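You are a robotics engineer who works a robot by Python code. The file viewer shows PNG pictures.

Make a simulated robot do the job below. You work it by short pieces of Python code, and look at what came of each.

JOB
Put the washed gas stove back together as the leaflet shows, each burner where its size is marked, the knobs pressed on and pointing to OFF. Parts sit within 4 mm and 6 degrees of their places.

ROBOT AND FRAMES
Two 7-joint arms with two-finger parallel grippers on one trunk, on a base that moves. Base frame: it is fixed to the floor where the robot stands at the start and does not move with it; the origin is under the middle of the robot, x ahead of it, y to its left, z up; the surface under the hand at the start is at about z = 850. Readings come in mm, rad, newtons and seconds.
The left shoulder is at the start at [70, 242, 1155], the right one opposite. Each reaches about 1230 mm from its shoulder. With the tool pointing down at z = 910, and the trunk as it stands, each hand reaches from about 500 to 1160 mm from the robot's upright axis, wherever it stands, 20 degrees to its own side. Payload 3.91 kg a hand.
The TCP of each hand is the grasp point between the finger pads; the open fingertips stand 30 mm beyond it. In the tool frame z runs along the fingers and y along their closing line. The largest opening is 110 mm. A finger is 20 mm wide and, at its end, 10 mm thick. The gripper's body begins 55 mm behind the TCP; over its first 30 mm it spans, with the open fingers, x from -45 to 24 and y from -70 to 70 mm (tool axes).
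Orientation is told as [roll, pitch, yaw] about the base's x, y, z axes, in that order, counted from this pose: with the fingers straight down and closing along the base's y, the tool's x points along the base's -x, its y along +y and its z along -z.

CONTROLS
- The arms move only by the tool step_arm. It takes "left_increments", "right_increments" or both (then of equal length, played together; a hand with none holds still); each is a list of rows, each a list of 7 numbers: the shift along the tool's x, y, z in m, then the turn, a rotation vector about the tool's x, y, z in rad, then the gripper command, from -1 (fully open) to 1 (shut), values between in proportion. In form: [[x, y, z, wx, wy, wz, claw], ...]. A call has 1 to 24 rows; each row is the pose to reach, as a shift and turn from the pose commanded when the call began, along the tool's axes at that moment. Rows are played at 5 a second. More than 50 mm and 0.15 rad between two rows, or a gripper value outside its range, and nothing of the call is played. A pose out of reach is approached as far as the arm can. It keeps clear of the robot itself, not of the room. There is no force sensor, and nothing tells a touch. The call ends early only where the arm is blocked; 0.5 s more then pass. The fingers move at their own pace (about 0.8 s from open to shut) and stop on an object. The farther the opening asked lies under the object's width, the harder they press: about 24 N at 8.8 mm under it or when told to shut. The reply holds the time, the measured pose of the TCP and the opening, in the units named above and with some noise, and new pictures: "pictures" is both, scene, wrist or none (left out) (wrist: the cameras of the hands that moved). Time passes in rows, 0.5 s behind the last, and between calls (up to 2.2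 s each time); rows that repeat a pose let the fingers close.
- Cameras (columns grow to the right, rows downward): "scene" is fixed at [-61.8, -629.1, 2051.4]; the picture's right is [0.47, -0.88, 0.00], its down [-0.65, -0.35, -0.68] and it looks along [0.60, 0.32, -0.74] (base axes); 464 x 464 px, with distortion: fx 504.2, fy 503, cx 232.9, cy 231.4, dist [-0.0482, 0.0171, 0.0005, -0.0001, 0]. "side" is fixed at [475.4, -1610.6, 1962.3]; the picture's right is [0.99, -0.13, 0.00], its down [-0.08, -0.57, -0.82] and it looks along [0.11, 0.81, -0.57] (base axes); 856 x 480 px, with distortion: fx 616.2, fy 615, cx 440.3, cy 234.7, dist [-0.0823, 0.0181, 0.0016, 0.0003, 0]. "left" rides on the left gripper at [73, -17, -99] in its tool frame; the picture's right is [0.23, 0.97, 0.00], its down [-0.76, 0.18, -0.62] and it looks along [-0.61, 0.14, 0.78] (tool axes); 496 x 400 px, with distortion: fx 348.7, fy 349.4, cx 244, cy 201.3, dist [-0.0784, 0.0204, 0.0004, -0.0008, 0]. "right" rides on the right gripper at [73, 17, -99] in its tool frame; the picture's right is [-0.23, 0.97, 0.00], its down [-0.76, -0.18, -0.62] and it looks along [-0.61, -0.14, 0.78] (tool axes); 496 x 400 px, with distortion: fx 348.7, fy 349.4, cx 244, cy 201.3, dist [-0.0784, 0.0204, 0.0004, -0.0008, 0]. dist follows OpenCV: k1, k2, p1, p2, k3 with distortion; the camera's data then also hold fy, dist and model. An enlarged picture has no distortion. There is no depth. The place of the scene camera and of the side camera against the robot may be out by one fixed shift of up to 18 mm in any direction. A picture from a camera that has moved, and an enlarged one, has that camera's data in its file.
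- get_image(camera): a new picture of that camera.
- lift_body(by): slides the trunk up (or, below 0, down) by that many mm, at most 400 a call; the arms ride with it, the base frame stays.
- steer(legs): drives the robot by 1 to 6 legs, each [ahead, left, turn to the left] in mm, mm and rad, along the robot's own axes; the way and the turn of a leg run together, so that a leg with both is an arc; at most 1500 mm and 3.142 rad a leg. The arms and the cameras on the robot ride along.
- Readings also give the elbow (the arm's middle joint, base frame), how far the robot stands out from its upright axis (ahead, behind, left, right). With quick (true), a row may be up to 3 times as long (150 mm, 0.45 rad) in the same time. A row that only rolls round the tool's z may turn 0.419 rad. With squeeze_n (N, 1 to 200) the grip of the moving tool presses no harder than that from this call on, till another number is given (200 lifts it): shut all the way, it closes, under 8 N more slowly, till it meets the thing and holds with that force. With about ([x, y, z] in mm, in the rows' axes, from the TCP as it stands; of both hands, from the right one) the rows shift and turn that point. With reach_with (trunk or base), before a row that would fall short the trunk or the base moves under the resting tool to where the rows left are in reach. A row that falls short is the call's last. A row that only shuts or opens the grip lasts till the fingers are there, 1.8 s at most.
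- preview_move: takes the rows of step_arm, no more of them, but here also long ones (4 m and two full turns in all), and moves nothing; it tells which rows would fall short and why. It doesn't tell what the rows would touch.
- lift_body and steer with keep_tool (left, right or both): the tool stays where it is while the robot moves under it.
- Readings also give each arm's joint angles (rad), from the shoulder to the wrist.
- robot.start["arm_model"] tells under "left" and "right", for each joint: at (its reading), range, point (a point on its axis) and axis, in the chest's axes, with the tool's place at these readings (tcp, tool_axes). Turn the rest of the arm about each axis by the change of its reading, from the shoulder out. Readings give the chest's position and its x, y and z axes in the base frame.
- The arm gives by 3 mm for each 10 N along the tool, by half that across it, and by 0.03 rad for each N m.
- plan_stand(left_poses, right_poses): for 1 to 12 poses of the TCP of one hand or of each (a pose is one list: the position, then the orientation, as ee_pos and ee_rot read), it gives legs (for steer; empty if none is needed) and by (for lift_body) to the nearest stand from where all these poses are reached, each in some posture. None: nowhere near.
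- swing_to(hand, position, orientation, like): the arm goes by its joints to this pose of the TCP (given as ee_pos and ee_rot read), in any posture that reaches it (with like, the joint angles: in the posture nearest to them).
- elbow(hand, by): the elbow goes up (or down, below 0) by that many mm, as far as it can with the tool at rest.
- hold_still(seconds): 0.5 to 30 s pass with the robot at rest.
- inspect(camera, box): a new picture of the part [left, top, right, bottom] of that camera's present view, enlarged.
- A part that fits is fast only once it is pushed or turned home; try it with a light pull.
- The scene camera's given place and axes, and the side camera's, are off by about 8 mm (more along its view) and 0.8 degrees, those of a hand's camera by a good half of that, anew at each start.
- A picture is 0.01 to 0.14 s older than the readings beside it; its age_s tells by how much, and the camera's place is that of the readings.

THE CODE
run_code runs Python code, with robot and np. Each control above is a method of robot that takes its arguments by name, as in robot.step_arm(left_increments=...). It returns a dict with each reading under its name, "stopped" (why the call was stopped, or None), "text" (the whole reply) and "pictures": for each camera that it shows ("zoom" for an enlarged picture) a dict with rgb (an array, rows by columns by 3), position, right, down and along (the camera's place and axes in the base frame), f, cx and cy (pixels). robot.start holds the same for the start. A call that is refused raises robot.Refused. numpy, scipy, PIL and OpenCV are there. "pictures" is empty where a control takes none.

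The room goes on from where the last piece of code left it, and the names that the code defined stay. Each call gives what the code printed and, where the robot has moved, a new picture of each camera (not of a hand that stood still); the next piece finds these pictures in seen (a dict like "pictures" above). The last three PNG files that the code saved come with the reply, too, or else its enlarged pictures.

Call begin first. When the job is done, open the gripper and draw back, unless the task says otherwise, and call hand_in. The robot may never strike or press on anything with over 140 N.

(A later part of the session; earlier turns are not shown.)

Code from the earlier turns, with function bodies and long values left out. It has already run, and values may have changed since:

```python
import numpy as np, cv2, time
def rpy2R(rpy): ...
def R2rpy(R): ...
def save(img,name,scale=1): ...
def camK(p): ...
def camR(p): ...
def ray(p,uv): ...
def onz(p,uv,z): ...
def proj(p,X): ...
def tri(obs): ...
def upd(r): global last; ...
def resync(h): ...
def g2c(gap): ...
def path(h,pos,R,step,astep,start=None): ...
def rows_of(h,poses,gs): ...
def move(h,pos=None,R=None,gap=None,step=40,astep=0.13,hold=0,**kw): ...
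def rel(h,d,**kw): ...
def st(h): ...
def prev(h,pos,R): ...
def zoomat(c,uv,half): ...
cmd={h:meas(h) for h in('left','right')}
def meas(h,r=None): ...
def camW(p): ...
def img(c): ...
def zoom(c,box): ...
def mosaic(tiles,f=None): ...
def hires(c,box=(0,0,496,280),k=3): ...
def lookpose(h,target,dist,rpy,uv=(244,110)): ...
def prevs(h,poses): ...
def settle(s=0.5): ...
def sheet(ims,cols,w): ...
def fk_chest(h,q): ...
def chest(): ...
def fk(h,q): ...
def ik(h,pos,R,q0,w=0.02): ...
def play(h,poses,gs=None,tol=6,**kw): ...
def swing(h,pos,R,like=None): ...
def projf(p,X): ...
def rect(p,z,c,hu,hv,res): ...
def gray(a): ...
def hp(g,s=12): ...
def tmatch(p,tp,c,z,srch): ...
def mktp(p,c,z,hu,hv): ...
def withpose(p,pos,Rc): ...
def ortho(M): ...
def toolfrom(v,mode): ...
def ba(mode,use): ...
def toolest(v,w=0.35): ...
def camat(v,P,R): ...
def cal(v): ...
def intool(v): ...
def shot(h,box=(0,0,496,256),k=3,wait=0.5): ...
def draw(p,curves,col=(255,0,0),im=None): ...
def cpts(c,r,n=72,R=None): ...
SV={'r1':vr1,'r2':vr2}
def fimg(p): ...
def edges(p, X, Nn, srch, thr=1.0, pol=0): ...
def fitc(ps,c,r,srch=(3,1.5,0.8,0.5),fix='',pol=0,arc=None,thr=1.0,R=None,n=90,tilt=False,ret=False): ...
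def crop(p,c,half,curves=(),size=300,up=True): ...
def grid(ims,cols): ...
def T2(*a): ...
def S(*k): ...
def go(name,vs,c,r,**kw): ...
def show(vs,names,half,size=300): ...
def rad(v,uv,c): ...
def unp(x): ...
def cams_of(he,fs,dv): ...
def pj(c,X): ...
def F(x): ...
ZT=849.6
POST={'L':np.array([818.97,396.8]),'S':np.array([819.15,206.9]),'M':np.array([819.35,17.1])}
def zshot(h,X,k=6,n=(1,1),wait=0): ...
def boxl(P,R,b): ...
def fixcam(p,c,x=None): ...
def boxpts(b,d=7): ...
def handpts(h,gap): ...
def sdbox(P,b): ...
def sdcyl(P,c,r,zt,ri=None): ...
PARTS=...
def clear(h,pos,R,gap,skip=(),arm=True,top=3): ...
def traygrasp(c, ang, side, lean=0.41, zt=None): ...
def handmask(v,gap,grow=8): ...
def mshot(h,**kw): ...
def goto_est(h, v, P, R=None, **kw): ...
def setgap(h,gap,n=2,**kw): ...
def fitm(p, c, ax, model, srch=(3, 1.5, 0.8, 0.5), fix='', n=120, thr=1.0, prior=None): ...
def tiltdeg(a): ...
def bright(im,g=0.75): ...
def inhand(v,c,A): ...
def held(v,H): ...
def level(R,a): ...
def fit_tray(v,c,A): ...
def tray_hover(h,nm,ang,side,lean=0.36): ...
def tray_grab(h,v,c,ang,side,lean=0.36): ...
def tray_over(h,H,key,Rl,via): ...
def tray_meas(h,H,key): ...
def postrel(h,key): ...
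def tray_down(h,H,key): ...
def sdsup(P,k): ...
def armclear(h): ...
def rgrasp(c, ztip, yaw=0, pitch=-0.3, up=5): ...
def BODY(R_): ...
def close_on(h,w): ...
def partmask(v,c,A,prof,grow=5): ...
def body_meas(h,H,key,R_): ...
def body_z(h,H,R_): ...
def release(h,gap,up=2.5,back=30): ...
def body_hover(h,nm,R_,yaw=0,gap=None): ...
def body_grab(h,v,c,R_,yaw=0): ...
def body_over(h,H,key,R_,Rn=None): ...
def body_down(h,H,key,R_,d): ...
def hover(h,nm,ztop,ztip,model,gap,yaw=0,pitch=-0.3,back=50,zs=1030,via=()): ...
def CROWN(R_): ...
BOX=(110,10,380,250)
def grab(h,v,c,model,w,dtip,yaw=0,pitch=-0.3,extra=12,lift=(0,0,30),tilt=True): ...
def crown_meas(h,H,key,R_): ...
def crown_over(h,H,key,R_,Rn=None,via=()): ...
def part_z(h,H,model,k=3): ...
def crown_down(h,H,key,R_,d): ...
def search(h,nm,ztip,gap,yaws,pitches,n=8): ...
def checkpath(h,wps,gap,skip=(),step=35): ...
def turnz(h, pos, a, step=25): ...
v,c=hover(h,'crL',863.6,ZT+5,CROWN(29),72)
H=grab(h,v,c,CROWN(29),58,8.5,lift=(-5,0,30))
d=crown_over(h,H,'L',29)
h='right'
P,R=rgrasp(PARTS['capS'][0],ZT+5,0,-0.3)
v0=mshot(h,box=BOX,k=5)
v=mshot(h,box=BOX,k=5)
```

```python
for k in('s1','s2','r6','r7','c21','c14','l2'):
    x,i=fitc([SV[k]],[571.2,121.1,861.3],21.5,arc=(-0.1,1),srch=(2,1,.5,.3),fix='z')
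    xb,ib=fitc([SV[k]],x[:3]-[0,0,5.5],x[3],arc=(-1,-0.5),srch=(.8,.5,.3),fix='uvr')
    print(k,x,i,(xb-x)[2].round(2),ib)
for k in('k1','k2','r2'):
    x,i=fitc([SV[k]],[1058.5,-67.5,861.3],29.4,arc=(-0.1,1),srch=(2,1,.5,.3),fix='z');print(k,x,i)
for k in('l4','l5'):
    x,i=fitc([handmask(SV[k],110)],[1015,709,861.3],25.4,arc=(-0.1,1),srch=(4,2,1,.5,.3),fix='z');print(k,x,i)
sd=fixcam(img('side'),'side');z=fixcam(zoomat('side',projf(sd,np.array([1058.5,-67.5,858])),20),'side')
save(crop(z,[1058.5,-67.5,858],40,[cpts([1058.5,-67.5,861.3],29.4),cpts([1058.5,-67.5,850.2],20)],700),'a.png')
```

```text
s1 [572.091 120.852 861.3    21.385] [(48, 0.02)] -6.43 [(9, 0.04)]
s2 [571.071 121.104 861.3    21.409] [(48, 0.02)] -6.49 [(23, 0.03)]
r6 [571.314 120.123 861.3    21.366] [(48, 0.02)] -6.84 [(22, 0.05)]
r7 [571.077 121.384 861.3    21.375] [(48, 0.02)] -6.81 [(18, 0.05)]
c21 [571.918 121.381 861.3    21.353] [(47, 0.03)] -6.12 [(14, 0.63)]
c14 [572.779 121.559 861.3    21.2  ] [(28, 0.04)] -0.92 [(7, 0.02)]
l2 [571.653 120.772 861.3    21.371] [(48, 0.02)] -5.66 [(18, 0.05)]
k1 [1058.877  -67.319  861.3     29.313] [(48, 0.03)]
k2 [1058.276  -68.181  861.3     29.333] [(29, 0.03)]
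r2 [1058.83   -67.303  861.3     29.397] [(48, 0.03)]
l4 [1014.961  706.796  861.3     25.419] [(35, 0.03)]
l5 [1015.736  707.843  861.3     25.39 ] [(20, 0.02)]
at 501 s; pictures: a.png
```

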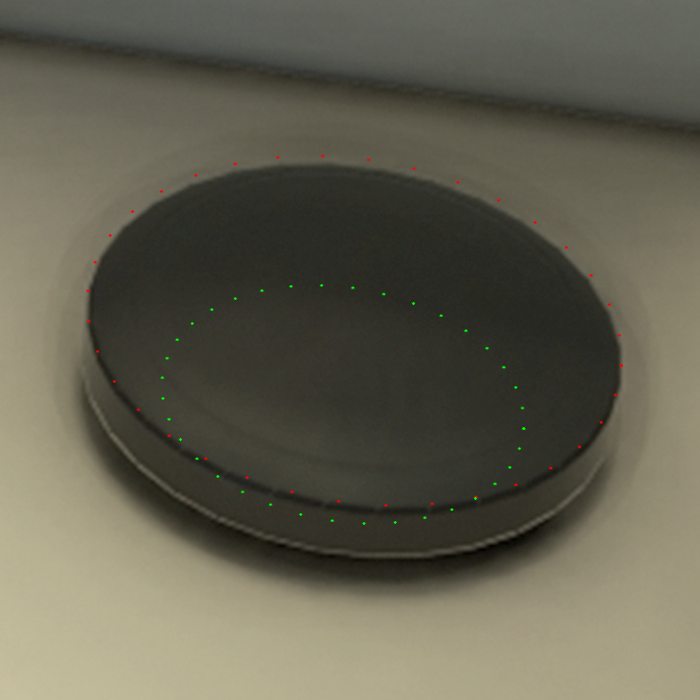

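```python
PARTS['capM']=((1015.4,707.4),25.5,863);PARTS['capL']=((1058.7,-67.5),29.5,863)
def CAP(R_): return [(0,R_+0.39,(-0.1,1),0),(-6.45,R_+0.39,(-1,-.45),0)]
def cap_meas(h,H,key,R_):
    v=mshot(h,box=BOX,k=5)
    c,A,i,cu=fitm(v,*held(v,H),CAP(R_),srch=(1.5,.8,.4),fix='ab');print('cap',c,A,i,'slip',inhand(v,c,A)[0]-H[0])
    q=partmask(v,c,A,[(1.5,0,R_-3),(0,-6.5,R_+.5),(-6,-11.3,R_-9)])
    M=CROWN(R_)[:3]
    cp,_,i,cu0=fitm(q,np.r_[POST[key],983],[0,0,1],M,srch=(2,1,.5,.3),fix='ab');print('crown',cp,i)
    cp2,_,i,_=fitm(q,np.r_[POST[key],983],[0,0,1],M,srch=(2,1,.5,.3),fix='zab')
    tip=c-11.3*A;print('offset',cp-tip,cp2-tip)
    save(bright(draw(v,cu+cu0)),'a.png');return (cp+cp2)/2-tip
def cap_over(h,H,key,R_,Rn=None,via=()):
    move(h,[cmd[h][0][0],cmd[h][0][1],max(1065,cmd[h][0][2])],step=25)
    Rl=level(cmd[h][1] if Rn is None else Rn,H[1])
    for w in via: move(h,w,Rl,step=25)
    move(h,np.r_[POST[key],983+11+50]-Rl@H[0],Rl,step=25)
    move(h,np.r_[POST[key],983+11+25]-Rl@H[0],Rl,step=12)
    d=cap_meas(h,H,key,R_);assert np.linalg.norm(d[:2])<5
    rel(h,[d[0],d[1],d[2]+4.5],step=4)
    return cap_meas(h,H,key,R_)
c,A,i,cu=fitm(v,[571.1,121.1,861.3],[0,0,1],CAP(21),srch=(1,.5),fix='ab');print(c,i)
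H=grab(h,v,c,CAP(21),43,6,lift=(-5,0,30),tilt=False)
d=cap_over(h,H,'S',21);print(d)
```

```text
[570.928 121.123 861.437] [(71, 71, 0.0), (26, 26, 0.01)]
down [572.005 120.988 861.708] [(72, 72, 0.0), (23, 24, 0.0)] (array([-0.007, -0.036, 24.144]), array([-0.293, -0.001, -0.956]))
gap 42.0
held [566.189 123.145 901.549] [ 0.    -0.002  1.   ] [(45, 45, 0.0), (32, 35, 0.0)] (array([ 0.584, -0.01 , 23.567]), array([-0.293, -0.001, -0.956]))
cap [ 819.671  205.771 1018.606] [ 0.001 -0.002  1.   ] [(44, 45, -0.0), (32, 35, 0.05)] slip [-0.161 -0.077  0.307]
crown [819.968 206.537 983.259] [(78, 78, -0.0), (53, 53, 0.04), (41, 41, -0.01)]
offset [  0.308   0.747 -24.046] [  0.469   0.719 -24.306]
cap [818.179 207.885 997.386] [ 0.    -0.002  1.   ] [(44, 44, -0.01), (28, 28, 0.0)] slip [-0.149 -0.058  0.467]
crown [817.057 207.72  984.742] [(35, 50, 0.06), (0, 0, 0), (41, 41, -0.04)]
offset [-1.116 -0.183 -1.344] [ 0.353 -0.826 -3.086]
[-0.382 -0.504 -2.215]
at 516 s; pictures: scene, right, side, b.png, a.png
```

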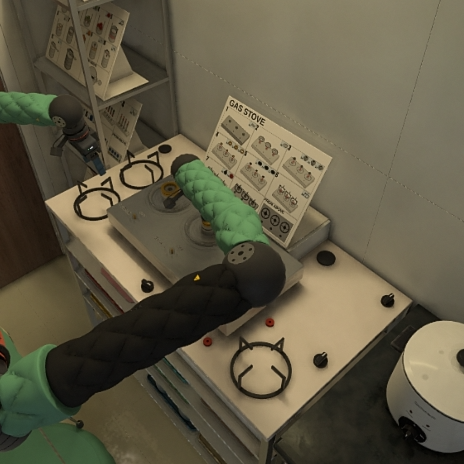

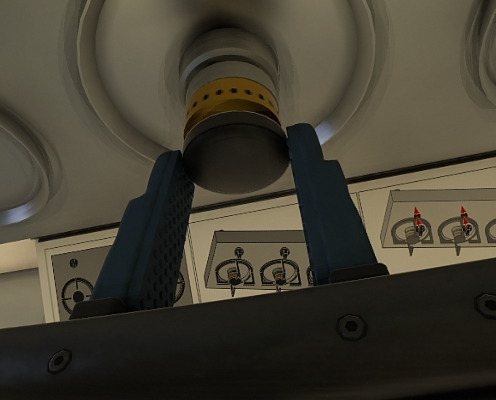

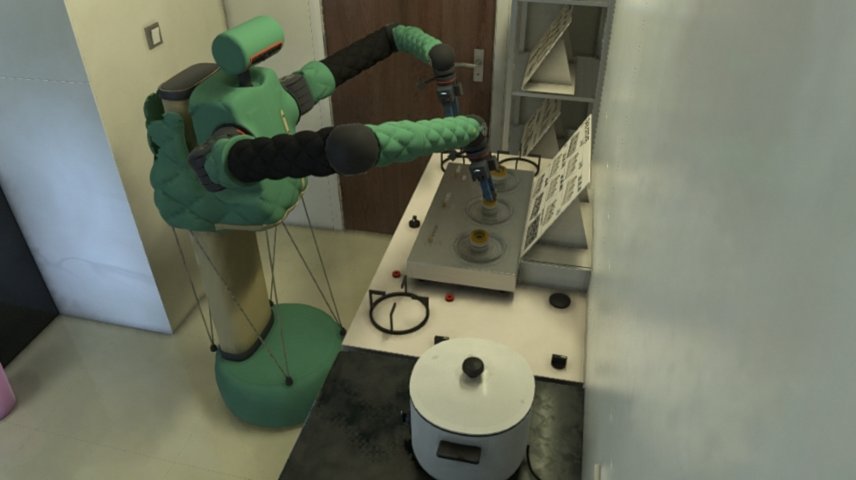

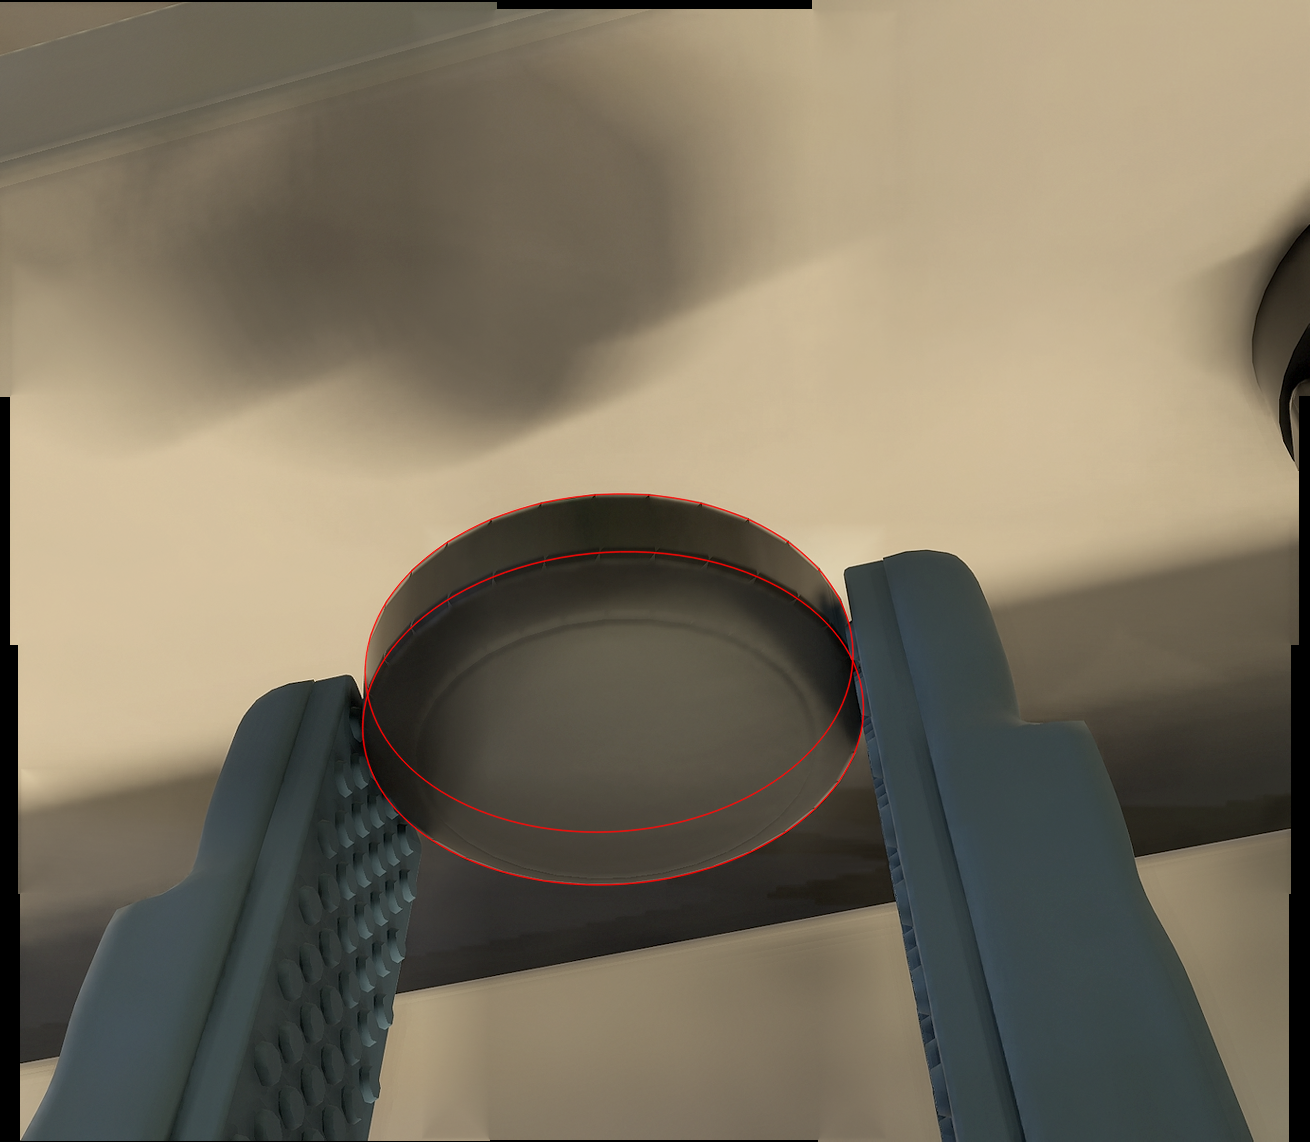

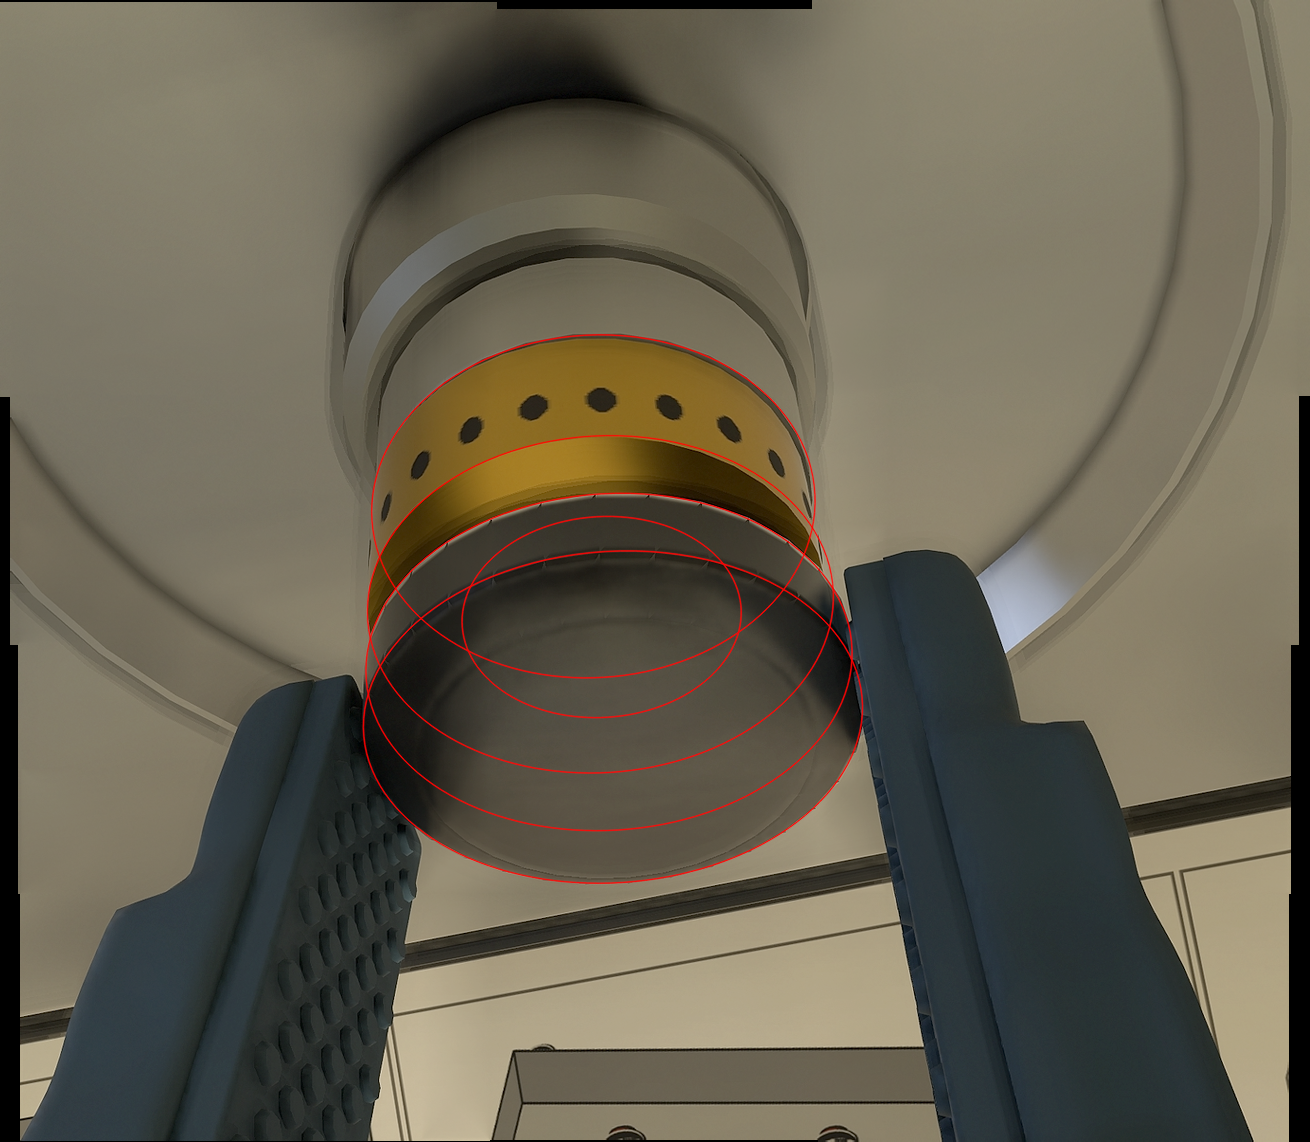

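```python
def cap_down(h,H,key,R_,d):
    rel(h,[d[0]*.8,d[1]*.8,d[2]+1.5],step=2);rel(h,[0,0,-1.5-5-1.2],step=1.3)
    v=mshot(h,box=BOX,k=4)
    c,A,i,cu=fitm(v,*held(v,H),CAP(R_),srch=(1.5,.8,.4),fix='ab');print('cap down',c,i,'slip',inhand(v,c,A)[0]-H[0],'lag',v['T'][0]-cmd[h][0])
    save(bright(draw(v,cu)),'a.png')
    assert c[2]<991.3
    release(h,2*R_+15,up=0.8)
    v=mshot(h,box=BOX,k=4);c,A,i,cu=fitm(v,np.r_[POST[key],989.3],[0,0,1],CAP(R_),srch=(2,1,.5),fix='ab');print('placed',c,i)
    print('free tilt',fitm(v,c,[0,0,1],CAP(R_),srch=(.5,.4))[:2])
    PARTS['cap'+key]=(tuple(POST[key]),R_+.5,992);save(bright(draw(v,cu[:1])),'b.png')
    rel(h,[-30,0,40],step=20)
cap_down(h,H,'S',21,np.array([0.3,-0.7,-3.1]))
```

```text
cap down [820.442 206.124 989.596] [(44, 44, -0.0), (31, 34, 0.01)] slip [-0.776 -0.179  1.326] lag [-0.466 -0.81   0.611]
placed [820.221 206.636 987.564] [(62, 72, 0.01), (33, 33, 0.04)]
free tilt (array([819.615, 206.744, 988.415]), array([ 0.016, -0.004,  1.   ]))
at 523 s; pictures: scene, right, side, a.png, b.png
```

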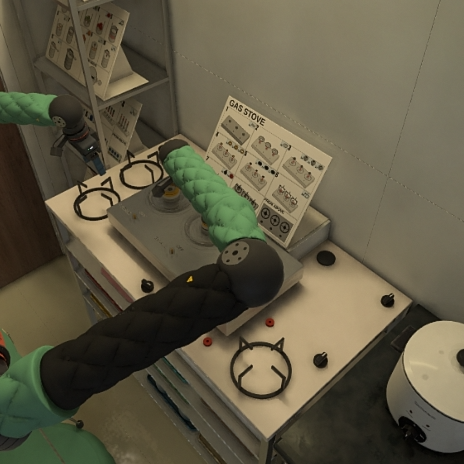

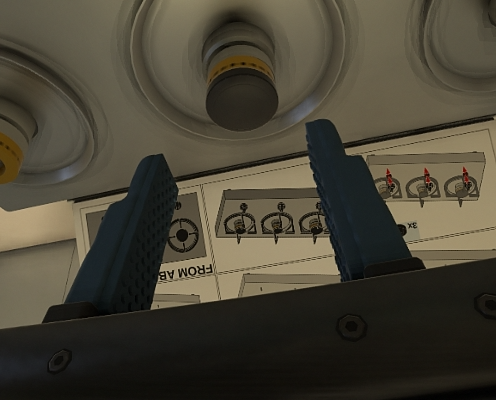

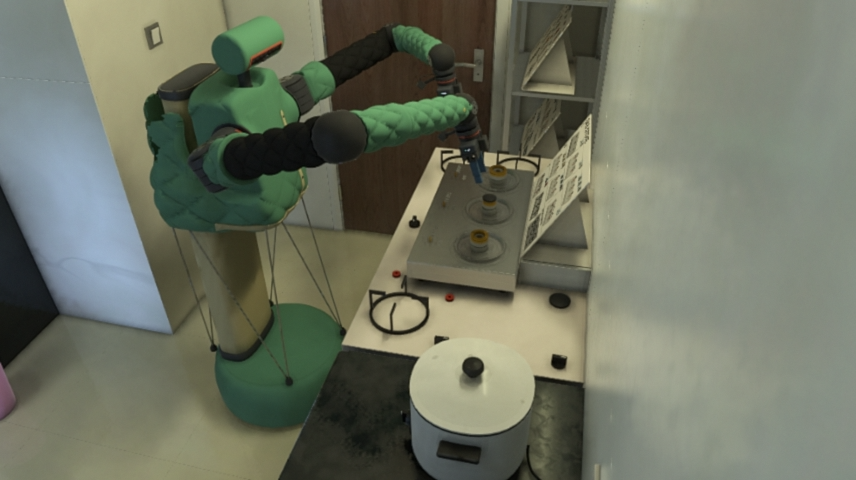

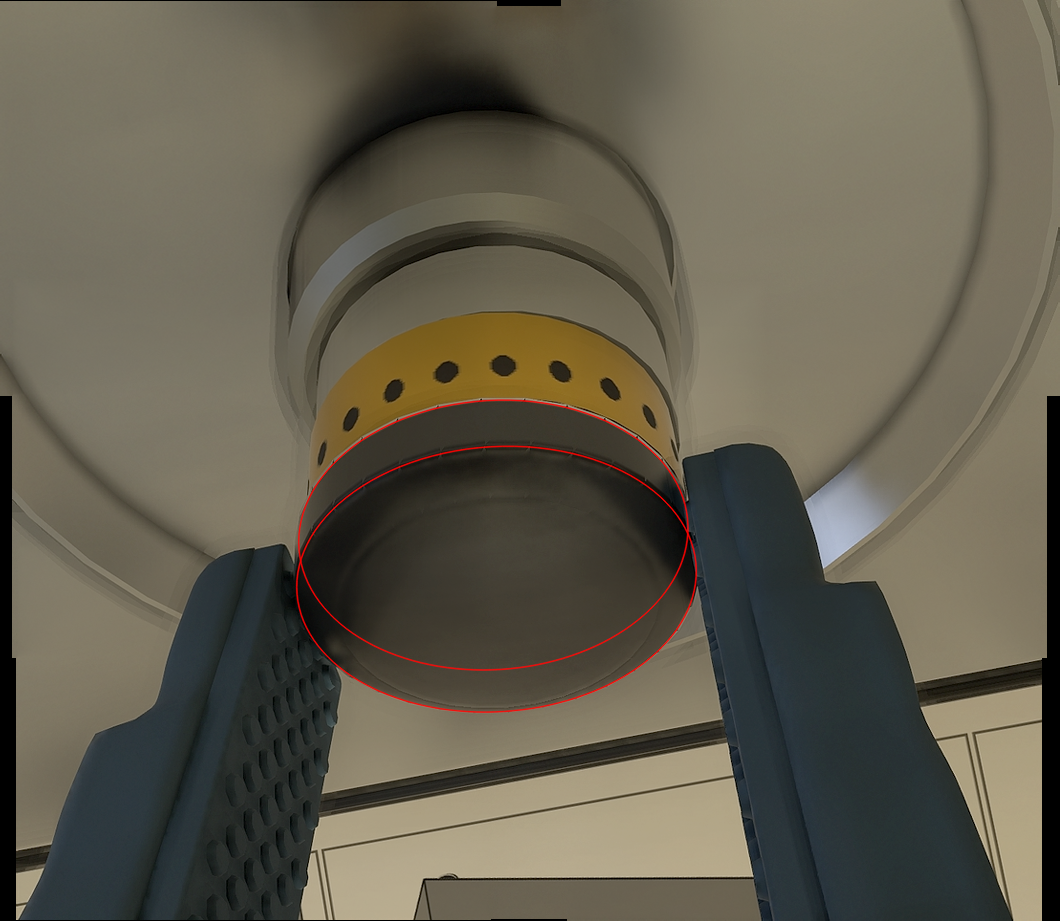

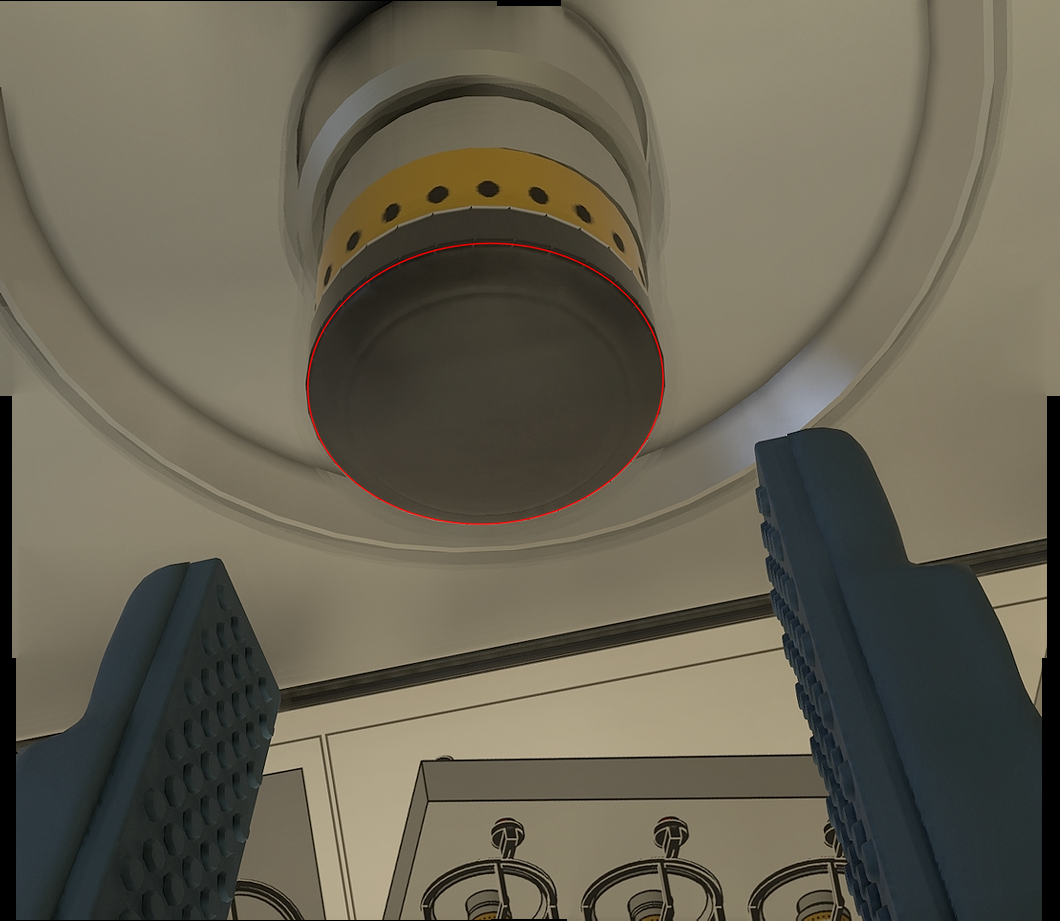

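```python
move(h,[780,-120,1090],[0,-0.3,0],step=30)
search('right','capL',854.5,69,np.arange(0.5,1.7,0.1),[-0.55,-0.5,-0.45,-0.38],8)
print()
def search2(h,nm,ztip,gap,yaws,pitches,n=8):
    out=[]
    for pitch in pitches:
        for yaw in yaws:
            P,R=rgrasp(PARTS[nm][0],ztip+max(0,10*abs(np.sin(pitch))-3),yaw,pitch);o,q=clear(h,P,R,gap,skip=(nm,),arm=False)
            if o[0][0]<0: continue
            o,q=clear(h,P,R,gap,skip=(nm,))
            if q[1]<0.3: out.append((o[0][0],round(pitch,2),round(yaw,2),o,q[0]))
    out.sort(key=lambda t:-t[0])
    for t in out[:n]: print(*t[1:])
search2('left','capM',854.5,61,np.arange(-1.0,3.1,0.25),[-0.55,-0.45,-0.3,0,0.3],10)
```

```text
-0.55 0.9 [(18.3, 'body', 'wall'), (18.8, 'fing', 'stand'), (21.2, 'body', 'stove')] (array([ 1.54,  0.65, -1.73,  1.14,  1.9 , -0.91, -0.55]), np.float64(0.0))
-0.55 0.8 [(15.9, 'body', 'leaflet'), (16.2, 'fing', 'stand'), (17.8, 'body', 'stand')] (array([ 1.56,  0.66, -1.77,  1.17,  1.85, -0.86, -0.4 ]), np.float64(0.0))
-0.5 0.9 [(15.6, 'body', 'wall'), (17.8, 'body', 'leaflet'), (18.8, 'fing', 'stand')] (array([ 1.55,  0.63, -1.75,  1.12,  1.89, -0.95, -0.53]), np.float64(0.0))
-0.55 1.0 [(14.0, 'body', 'wall'), (21.7, 'fing', 'stand'), (25.6, 'body', 'stand')] (array([ 1.51,  0.64, -1.69,  1.1 ,  1.94, -0.96, -0.69]), np.float64(0.0))
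-0.45 0.9 [(12.8, 'body', 'wall'), (14.3, 'body', 'leaflet'), (16.7, 'body', 'stand')] (array([ 1.57,  0.62, -1.77,  1.1 ,  1.88, -0.99, -0.52]), np.float64(0.0))
-0.5 0.8 [(12.7, 'body', 'leaflet'), (15.8, 'body', 'stand'), (16.2, 'fing', 'stand')] (array([ 1.57,  0.64, -1.79,  1.15,  1.85, -0.9 , -0.39]), np.float64(0.0))
-0.5 1.0 [(11.6, 'body', 'wall'), (21.8, 'fing', 'stand'), (22.6, 'body', 'stand')] (array([ 1.53,  0.62, -1.71,  1.08,  1.93, -1.  , -0.67]), np.float64(0.0))
-0.55 1.1 [(10.3, 'body', 'wall'), (24.1, 'fing', 'wall'), (25.0, 'fing', 'stand')] (array([ 1.5 ,  0.63, -1.65,  1.05,  1.98, -1.02, -0.82]), np.float64(0.0))

-0.45 1.25 [(13.7, 'fore', 'shelf'), (21.7, 'body', 'supC'), (22.9, 'body', 'shelf')] [ 1.59  0.73 -1.8   1.13 -1.92  1.43 -1.42]
-0.55 1.25 [(13.6, 'body', 'supC'), (25.0, 'fore', 'shelf'), (26.8, 'fing', 'shelf')] [ 1.59  0.73 -1.82  1.16 -2.01  1.44 -1.37]
-0.55 1.0 [(13.1, 'body', 'supC'), (15.3, 'body', 'shelf'), (17.6, 'cam', 'supC')] [ 1.58  0.79 -1.8   1.24 -2.05  1.33 -1.56]
-0.45 1.75 [(11.9, 'body', 'supC'), (26.8, 'fore', 'shelf'), (31.3, 'fing', 'supC')] [ 1.58  0.62 -1.82  0.93 -1.82  1.6  -1.06]
-0.55 1.75 [(11.4, 'body', 'supC'), (30.8, 'fing', 'supC'), (31.9, 'body', 'wall')] [ 1.58  0.6  -1.85  0.92 -1.88  1.63 -1.04]
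-0.45 1.5 [(9.0, 'body', 'supC'), (20.9, 'fore', 'shelf'), (27.6, 'fing', 'supC')] [ 1.58  0.68 -1.81  1.04 -1.88  1.52 -1.23]
-0.45 1.0 [(7.8, 'body', 'shelf'), (8.0, 'fore', 'shelf'), (19.1, 'fing', 'shelf')] [ 1.58  0.78 -1.79  1.2  -1.94  1.33 -1.62]
-0.3 1.75 [(6.5, 'fore', 'shelf'), (14.1, 'body', 'supC'), (19.0, 'body', 'shelf')] [ 1.57  0.66 -1.78  0.93 -1.72  1.54 -1.1 ]
-0.45 2.0 [(6.4, 'cam', 'wall'), (13.4, 'body', 'wall'), (13.8, 'fore', 'wall')] [ 1.57  0.57 -1.82  0.8  -1.75  1.67 -0.9 ]
-0.3 2.0 [(3.8, 'body', 'shelf'), (9.9, 'fore', 'shelf'), (12.9, 'cam', 'wall')] [ 1.57  0.62 -1.78  0.85 -1.67  1.6  -0.9 ]
at 526 s; pictures: scene, right, side
```

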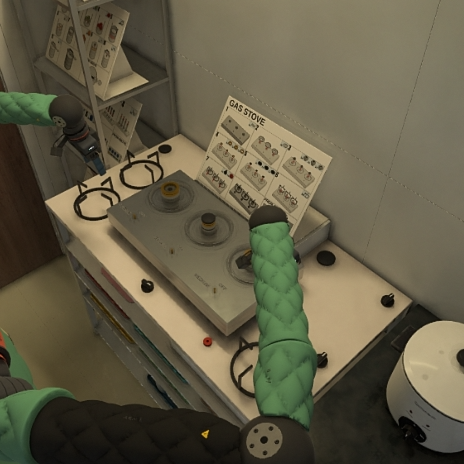

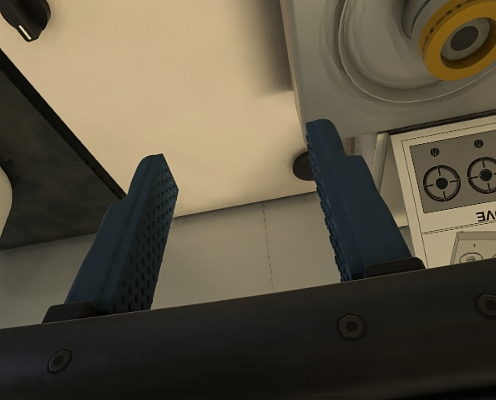

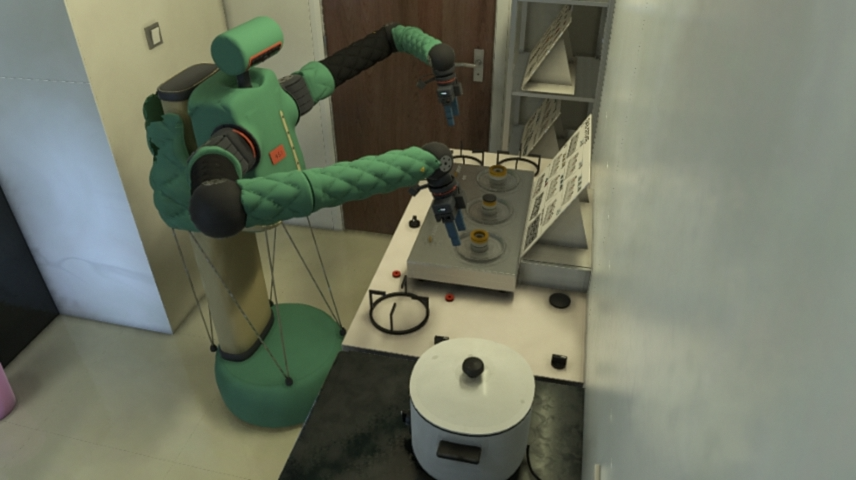

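```python
YAW,PITCH=0.9,-0.48
P,R=rgrasp(PARTS['capL'][0],855.8,YAW,PITCH)
wps=[([900,-190,1020],R),(P-35*R[:,2]+[-15,-40,20],R),(P-35*R[:,2],R)]
print(checkpath(h,wps,70,('capL',)))
for (p,r_),s in zip(wps,(25,20,10)): move(h,p,r_,gap=70,step=s)
v=mshot(h,box=BOX,k=4);st(h);print(armclear(h))
c,A,i,cu=fitm(v,np.r_[PARTS['capL'][0],861.4],[0,0,1],CAP(29),fix='zab');print(c,i)
c_,A,i,cu=fitm(v,c,[0,0,1],CAP(29),fix='ab',srch=(.8,.4));print(c_,i)
save(bright(draw(v,cu)),'a.png')
```

```text
[(24.5, 'body', 'wall'), (32.0, 'body', 'wall'), (33.2, 'fing', 'stove')]
right pos [1041.015  -89.412  912.5  ] rpy [ 0.    -0.478  0.9  ] gap 70.0 cmd [1041.66   -88.973  913.455] [-0.   -0.48  0.9 ] q [1.644, 0.67, -1.862, 1.194, 1.944, -0.925, -0.508] t 534.3
([(81.3, 'wall'), (90.9, 'leaflet')], array([ 527., -357., 1188.]))
[1057.292  -68.772  861.4  ] [(43, 72, 0.16), (20, 26, 0.14)]
[1058.386  -68.164  860.394] [(72, 72, -0.0), (26, 26, 0.01)]
at 534 s; pictures: scene, right, side, a.png
```

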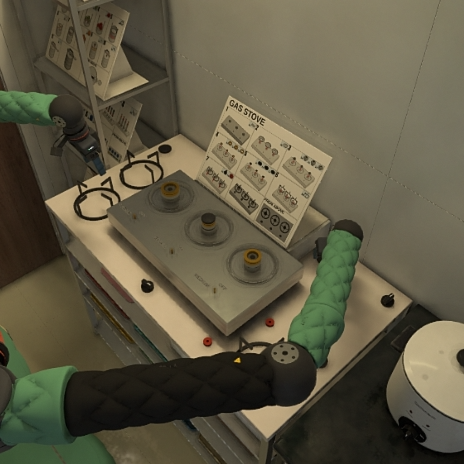

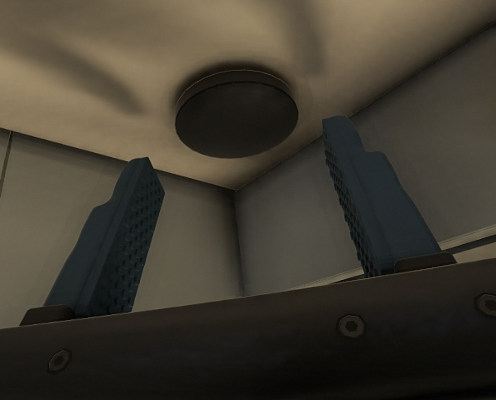

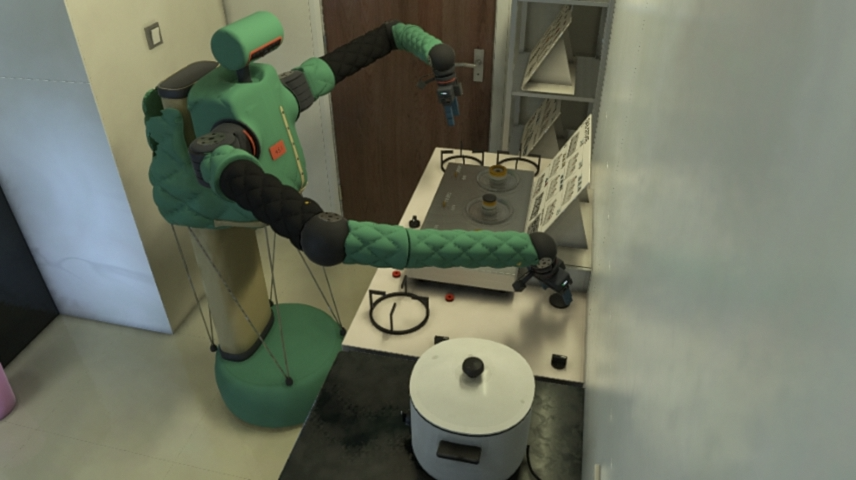

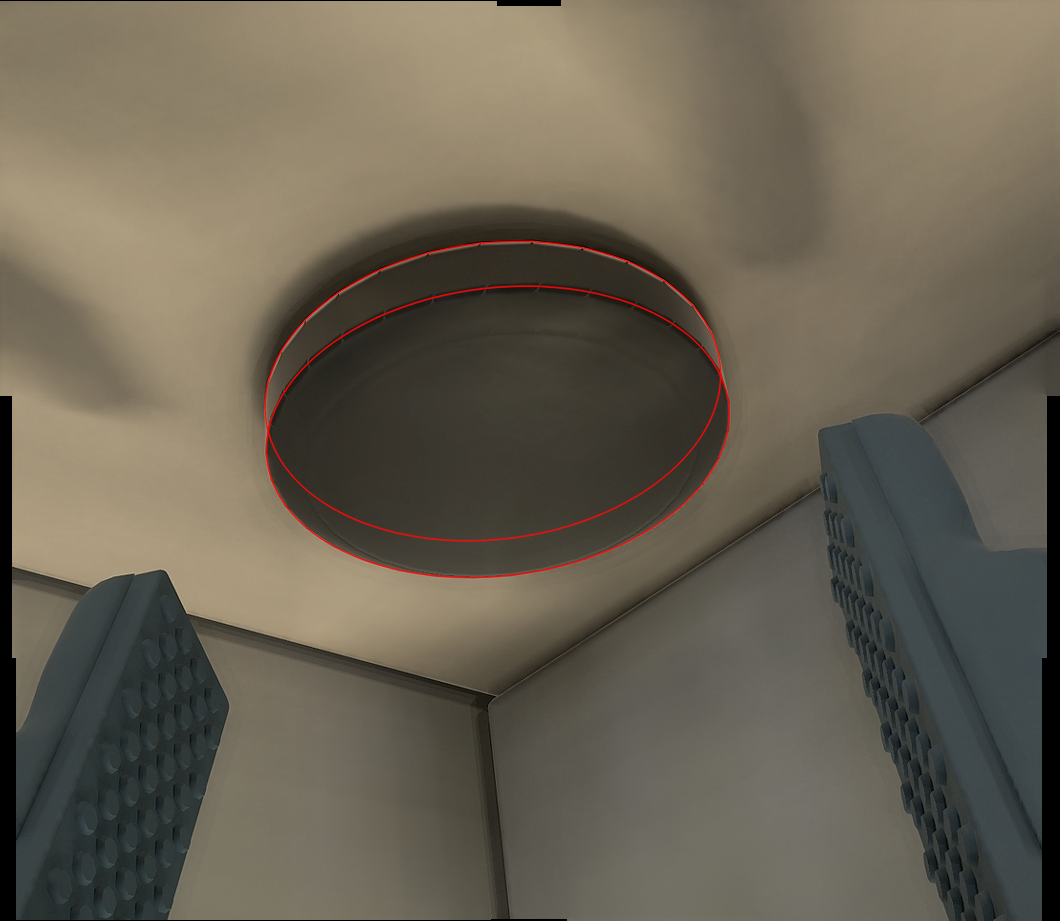

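```python
move('left',[580,680,1170],[0,-0.1,0],step=30)
H=grab(h,v,c_,CAP(29),59,5.7,yaw=YAW,pitch=PITCH,extra=11,lift=(-12,-18,25),tilt=False)
rel(h,[-20,-45,25],step=12);move(h,[900,-190,1020],step=20)
turnz(h,[790,-150,1085],-0.6)
Rl=level(cmd[h][1],H[1]);print(clear(h,np.r_[POST['L'],990]-Rl@H[0],Rl,59,skip=('crL','bodyL','postL')))
def cap_meas(h,H,key,R_):
    v=mshot(h,box=BOX,k=5)
    c,A,i,cu=fitm(v,*held(v,H),CAP(R_),srch=(1.5,.8,.4),fix='ab');print('cap',c,A,i,'slip',inhand(v,c,A)[0]-H[0])
    q=partmask(v,c,A,[(1.5,0,R_-3),(0,-6.5,R_+.5),(-6,-11.3,R_-9)])
    cp,_,i,cu0=fitm(q,np.r_[POST[key],983],[0,0,1],CROWN(R_)[:2],srch=(2,1,.5,.3),fix='ab');print('crown',cp,i)
    cp2,_,i,_=fitm(q,np.r_[POST[key],983],[0,0,1],CROWN(R_)[:2],srch=(2,1,.5,.3),fix='zab')
    if abs(cp[2]-983)>1.5: cp=cp2
    tip=c-11.3*A;print('offset',cp-tip,cp2-tip)
    save(bright(draw(v,cu+cu0)),'a.png');return (cp+cp2)/2-tip
d=cap_over(h,H,'L',29,via=[[770,200,1085]]);print(d)
```

```text
down [1057.846  -67.22   861.213] [(59, 70, -0.01), (10, 10, -0.03)] (array([-0.859, -0.094, 23.637]), array([-0.459,  0.001, -0.888]))
gap 57.9
held [1048.909  -84.84   896.07 ] [-0.    -0.002  1.   ] [(40, 48, -0.01), (33, 33, -0.0)] (array([-1.736, -0.181, 24.198]), array([-0.459,  0.001, -0.888]))
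([(31.4, 'fing', 'trayC'), (43.2, 'fing', 'stove'), (85.7, 'fing', 'trayB')], (array([ 1.82,  0.17, -1.86,  1.65,  1.34, -1.13,  1.27]), np.float64(0.0)))
cap [ 818.408  397.131 1020.521] [-0.001 -0.002  1.   ] [(45, 47, -0.02), (29, 33, -0.01)] slip [ 0.254  0.046 -0.454]
crown [818.857 396.324 983.347] [(80, 80, -0.01), (80, 80, 0.02)]
offset [  0.436  -0.825 -25.874] [  0.735  -0.796 -26.221]
cap [818.603 395.611 997.747] [-0.    -0.002  1.   ] [(44, 47, -0.01), (27, 27, 0.0)] slip [ 0.639  0.163 -0.926]
crown [818.659 395.606 982.087] [(53, 53, 0.0), (22, 22, 0.01)]
offset [ 0.051 -0.023 -4.36 ] [-0.909 -0.167 -3.447]
[-0.429 -0.095 -3.904]
at 558 s; pictures: scene, right, left, side, b.png, a.png
```

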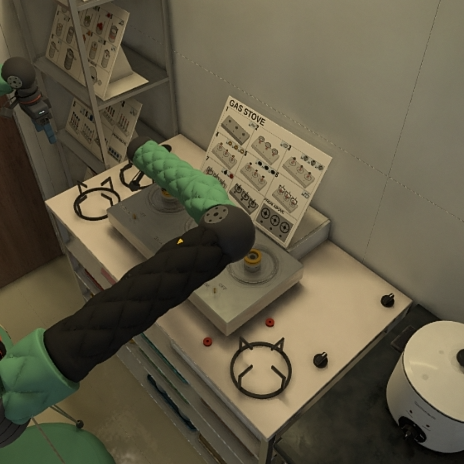

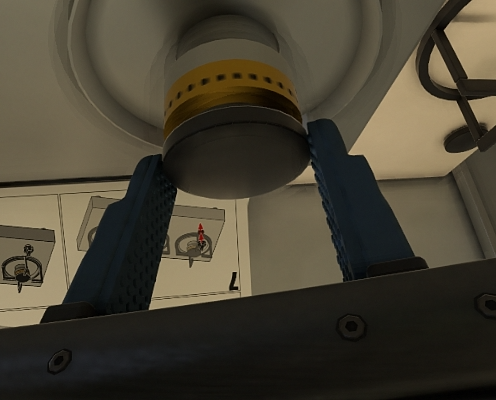

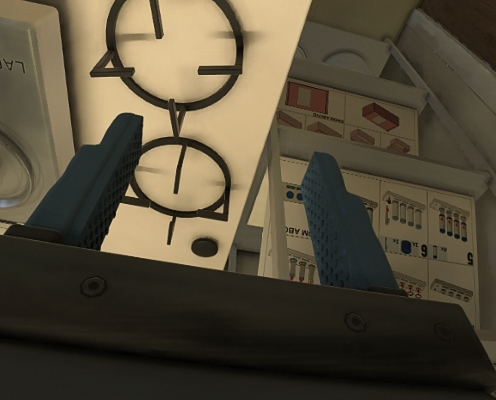

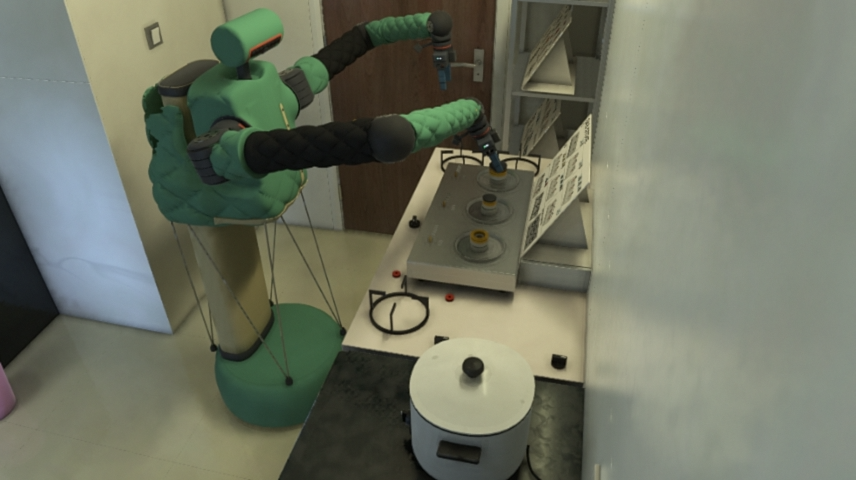

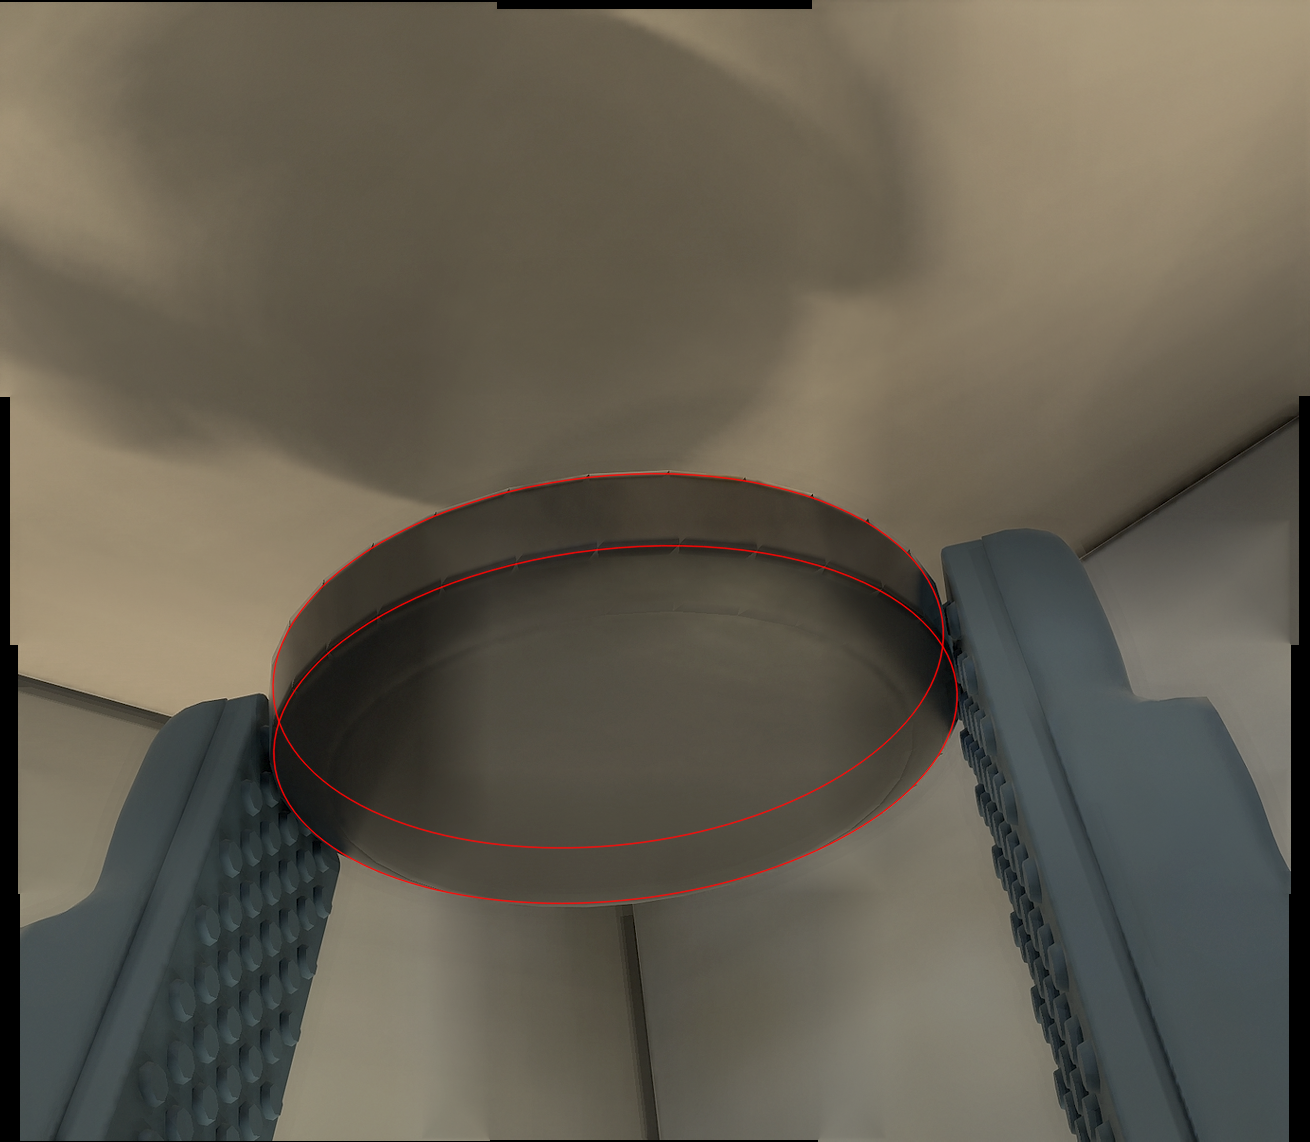

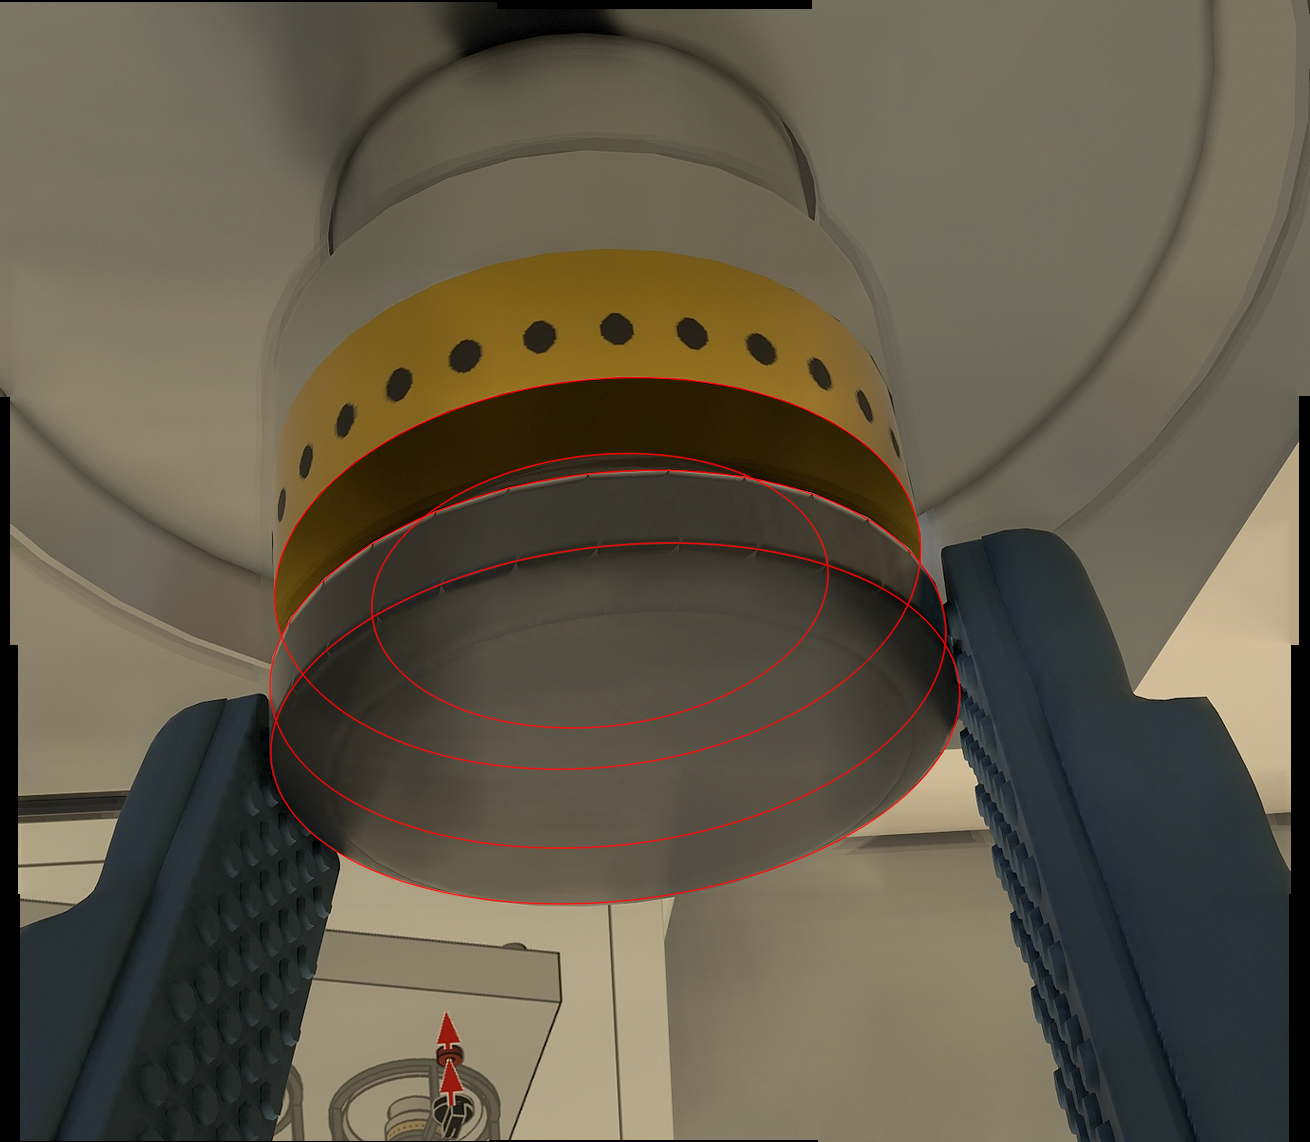

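```python
cap_down(h,H,'L',29,np.array([-0.2,-0.1,-4.1]))
move(h,[720,100,1130],[0,-0.3,0],step=30);move(h,[600,-250,1150],[0,-0.1,0],step=30)
h='left'
move(h,[640,620,1150],[0,-0.55,0.3],gap=110,step=25);SV['h1']=mshot(h);st(h)
move(h,[760,540,1120],[0,-0.55,0.9],step=25);SV['h2']=mshot(h);st(h)
def shelfl(): return [np.array([[805,758,z] for z in(700,1300)]),np.array([[805,758,1098],[1130,758,1098]]),np.array([[805,758,1098],[805,1100,1098]])]
save(np.vstack([bright(draw(SV[k],[np.linspace(l[0],l[1],30)[(((np.linspace(l[0],l[1],30)-SV[k]['position'])@camR(SV[k]).T)[:,2]>40)] for l in shelfl()])) for k in('h1','h2')]),'c.png')
```

```text
cap down [819.878 395.628 988.167] [(44, 47, -0.01), (34, 34, 0.0)] slip [ 0.307  0.043 -0.56 ] lag [ 0.97  -0.155  0.64 ]
placed [819.448 396.297 988.299] [(68, 73, 0.01), (34, 34, 0.04)]
free tilt (array([819.077, 396.268, 988.653]), array([0.006, 0.001, 1.   ]))
left pos [ 642.267  620.039 1151.   ] rpy [ 0.    -0.549  0.298] gap 110.0 cmd [ 640.  620. 1150.] [-0.   -0.55  0.3 ] q [1.852, 1.391, -1.546, 2.297, -1.85, 1.562, -1.951] t 574.3
left pos [ 761.663  540.013 1120.6  ] rpy [ 0.001 -0.553  0.897] gap 110.0 cmd [ 760.  540. 1120.] [-0.   -0.55  0.9 ] q [1.812, 1.005, -1.637, 2.03, -1.93, 1.812, -1.29] t 577.0
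at 577 s; pictures: scene, right, left, side, a.png, b.png, c.png
```

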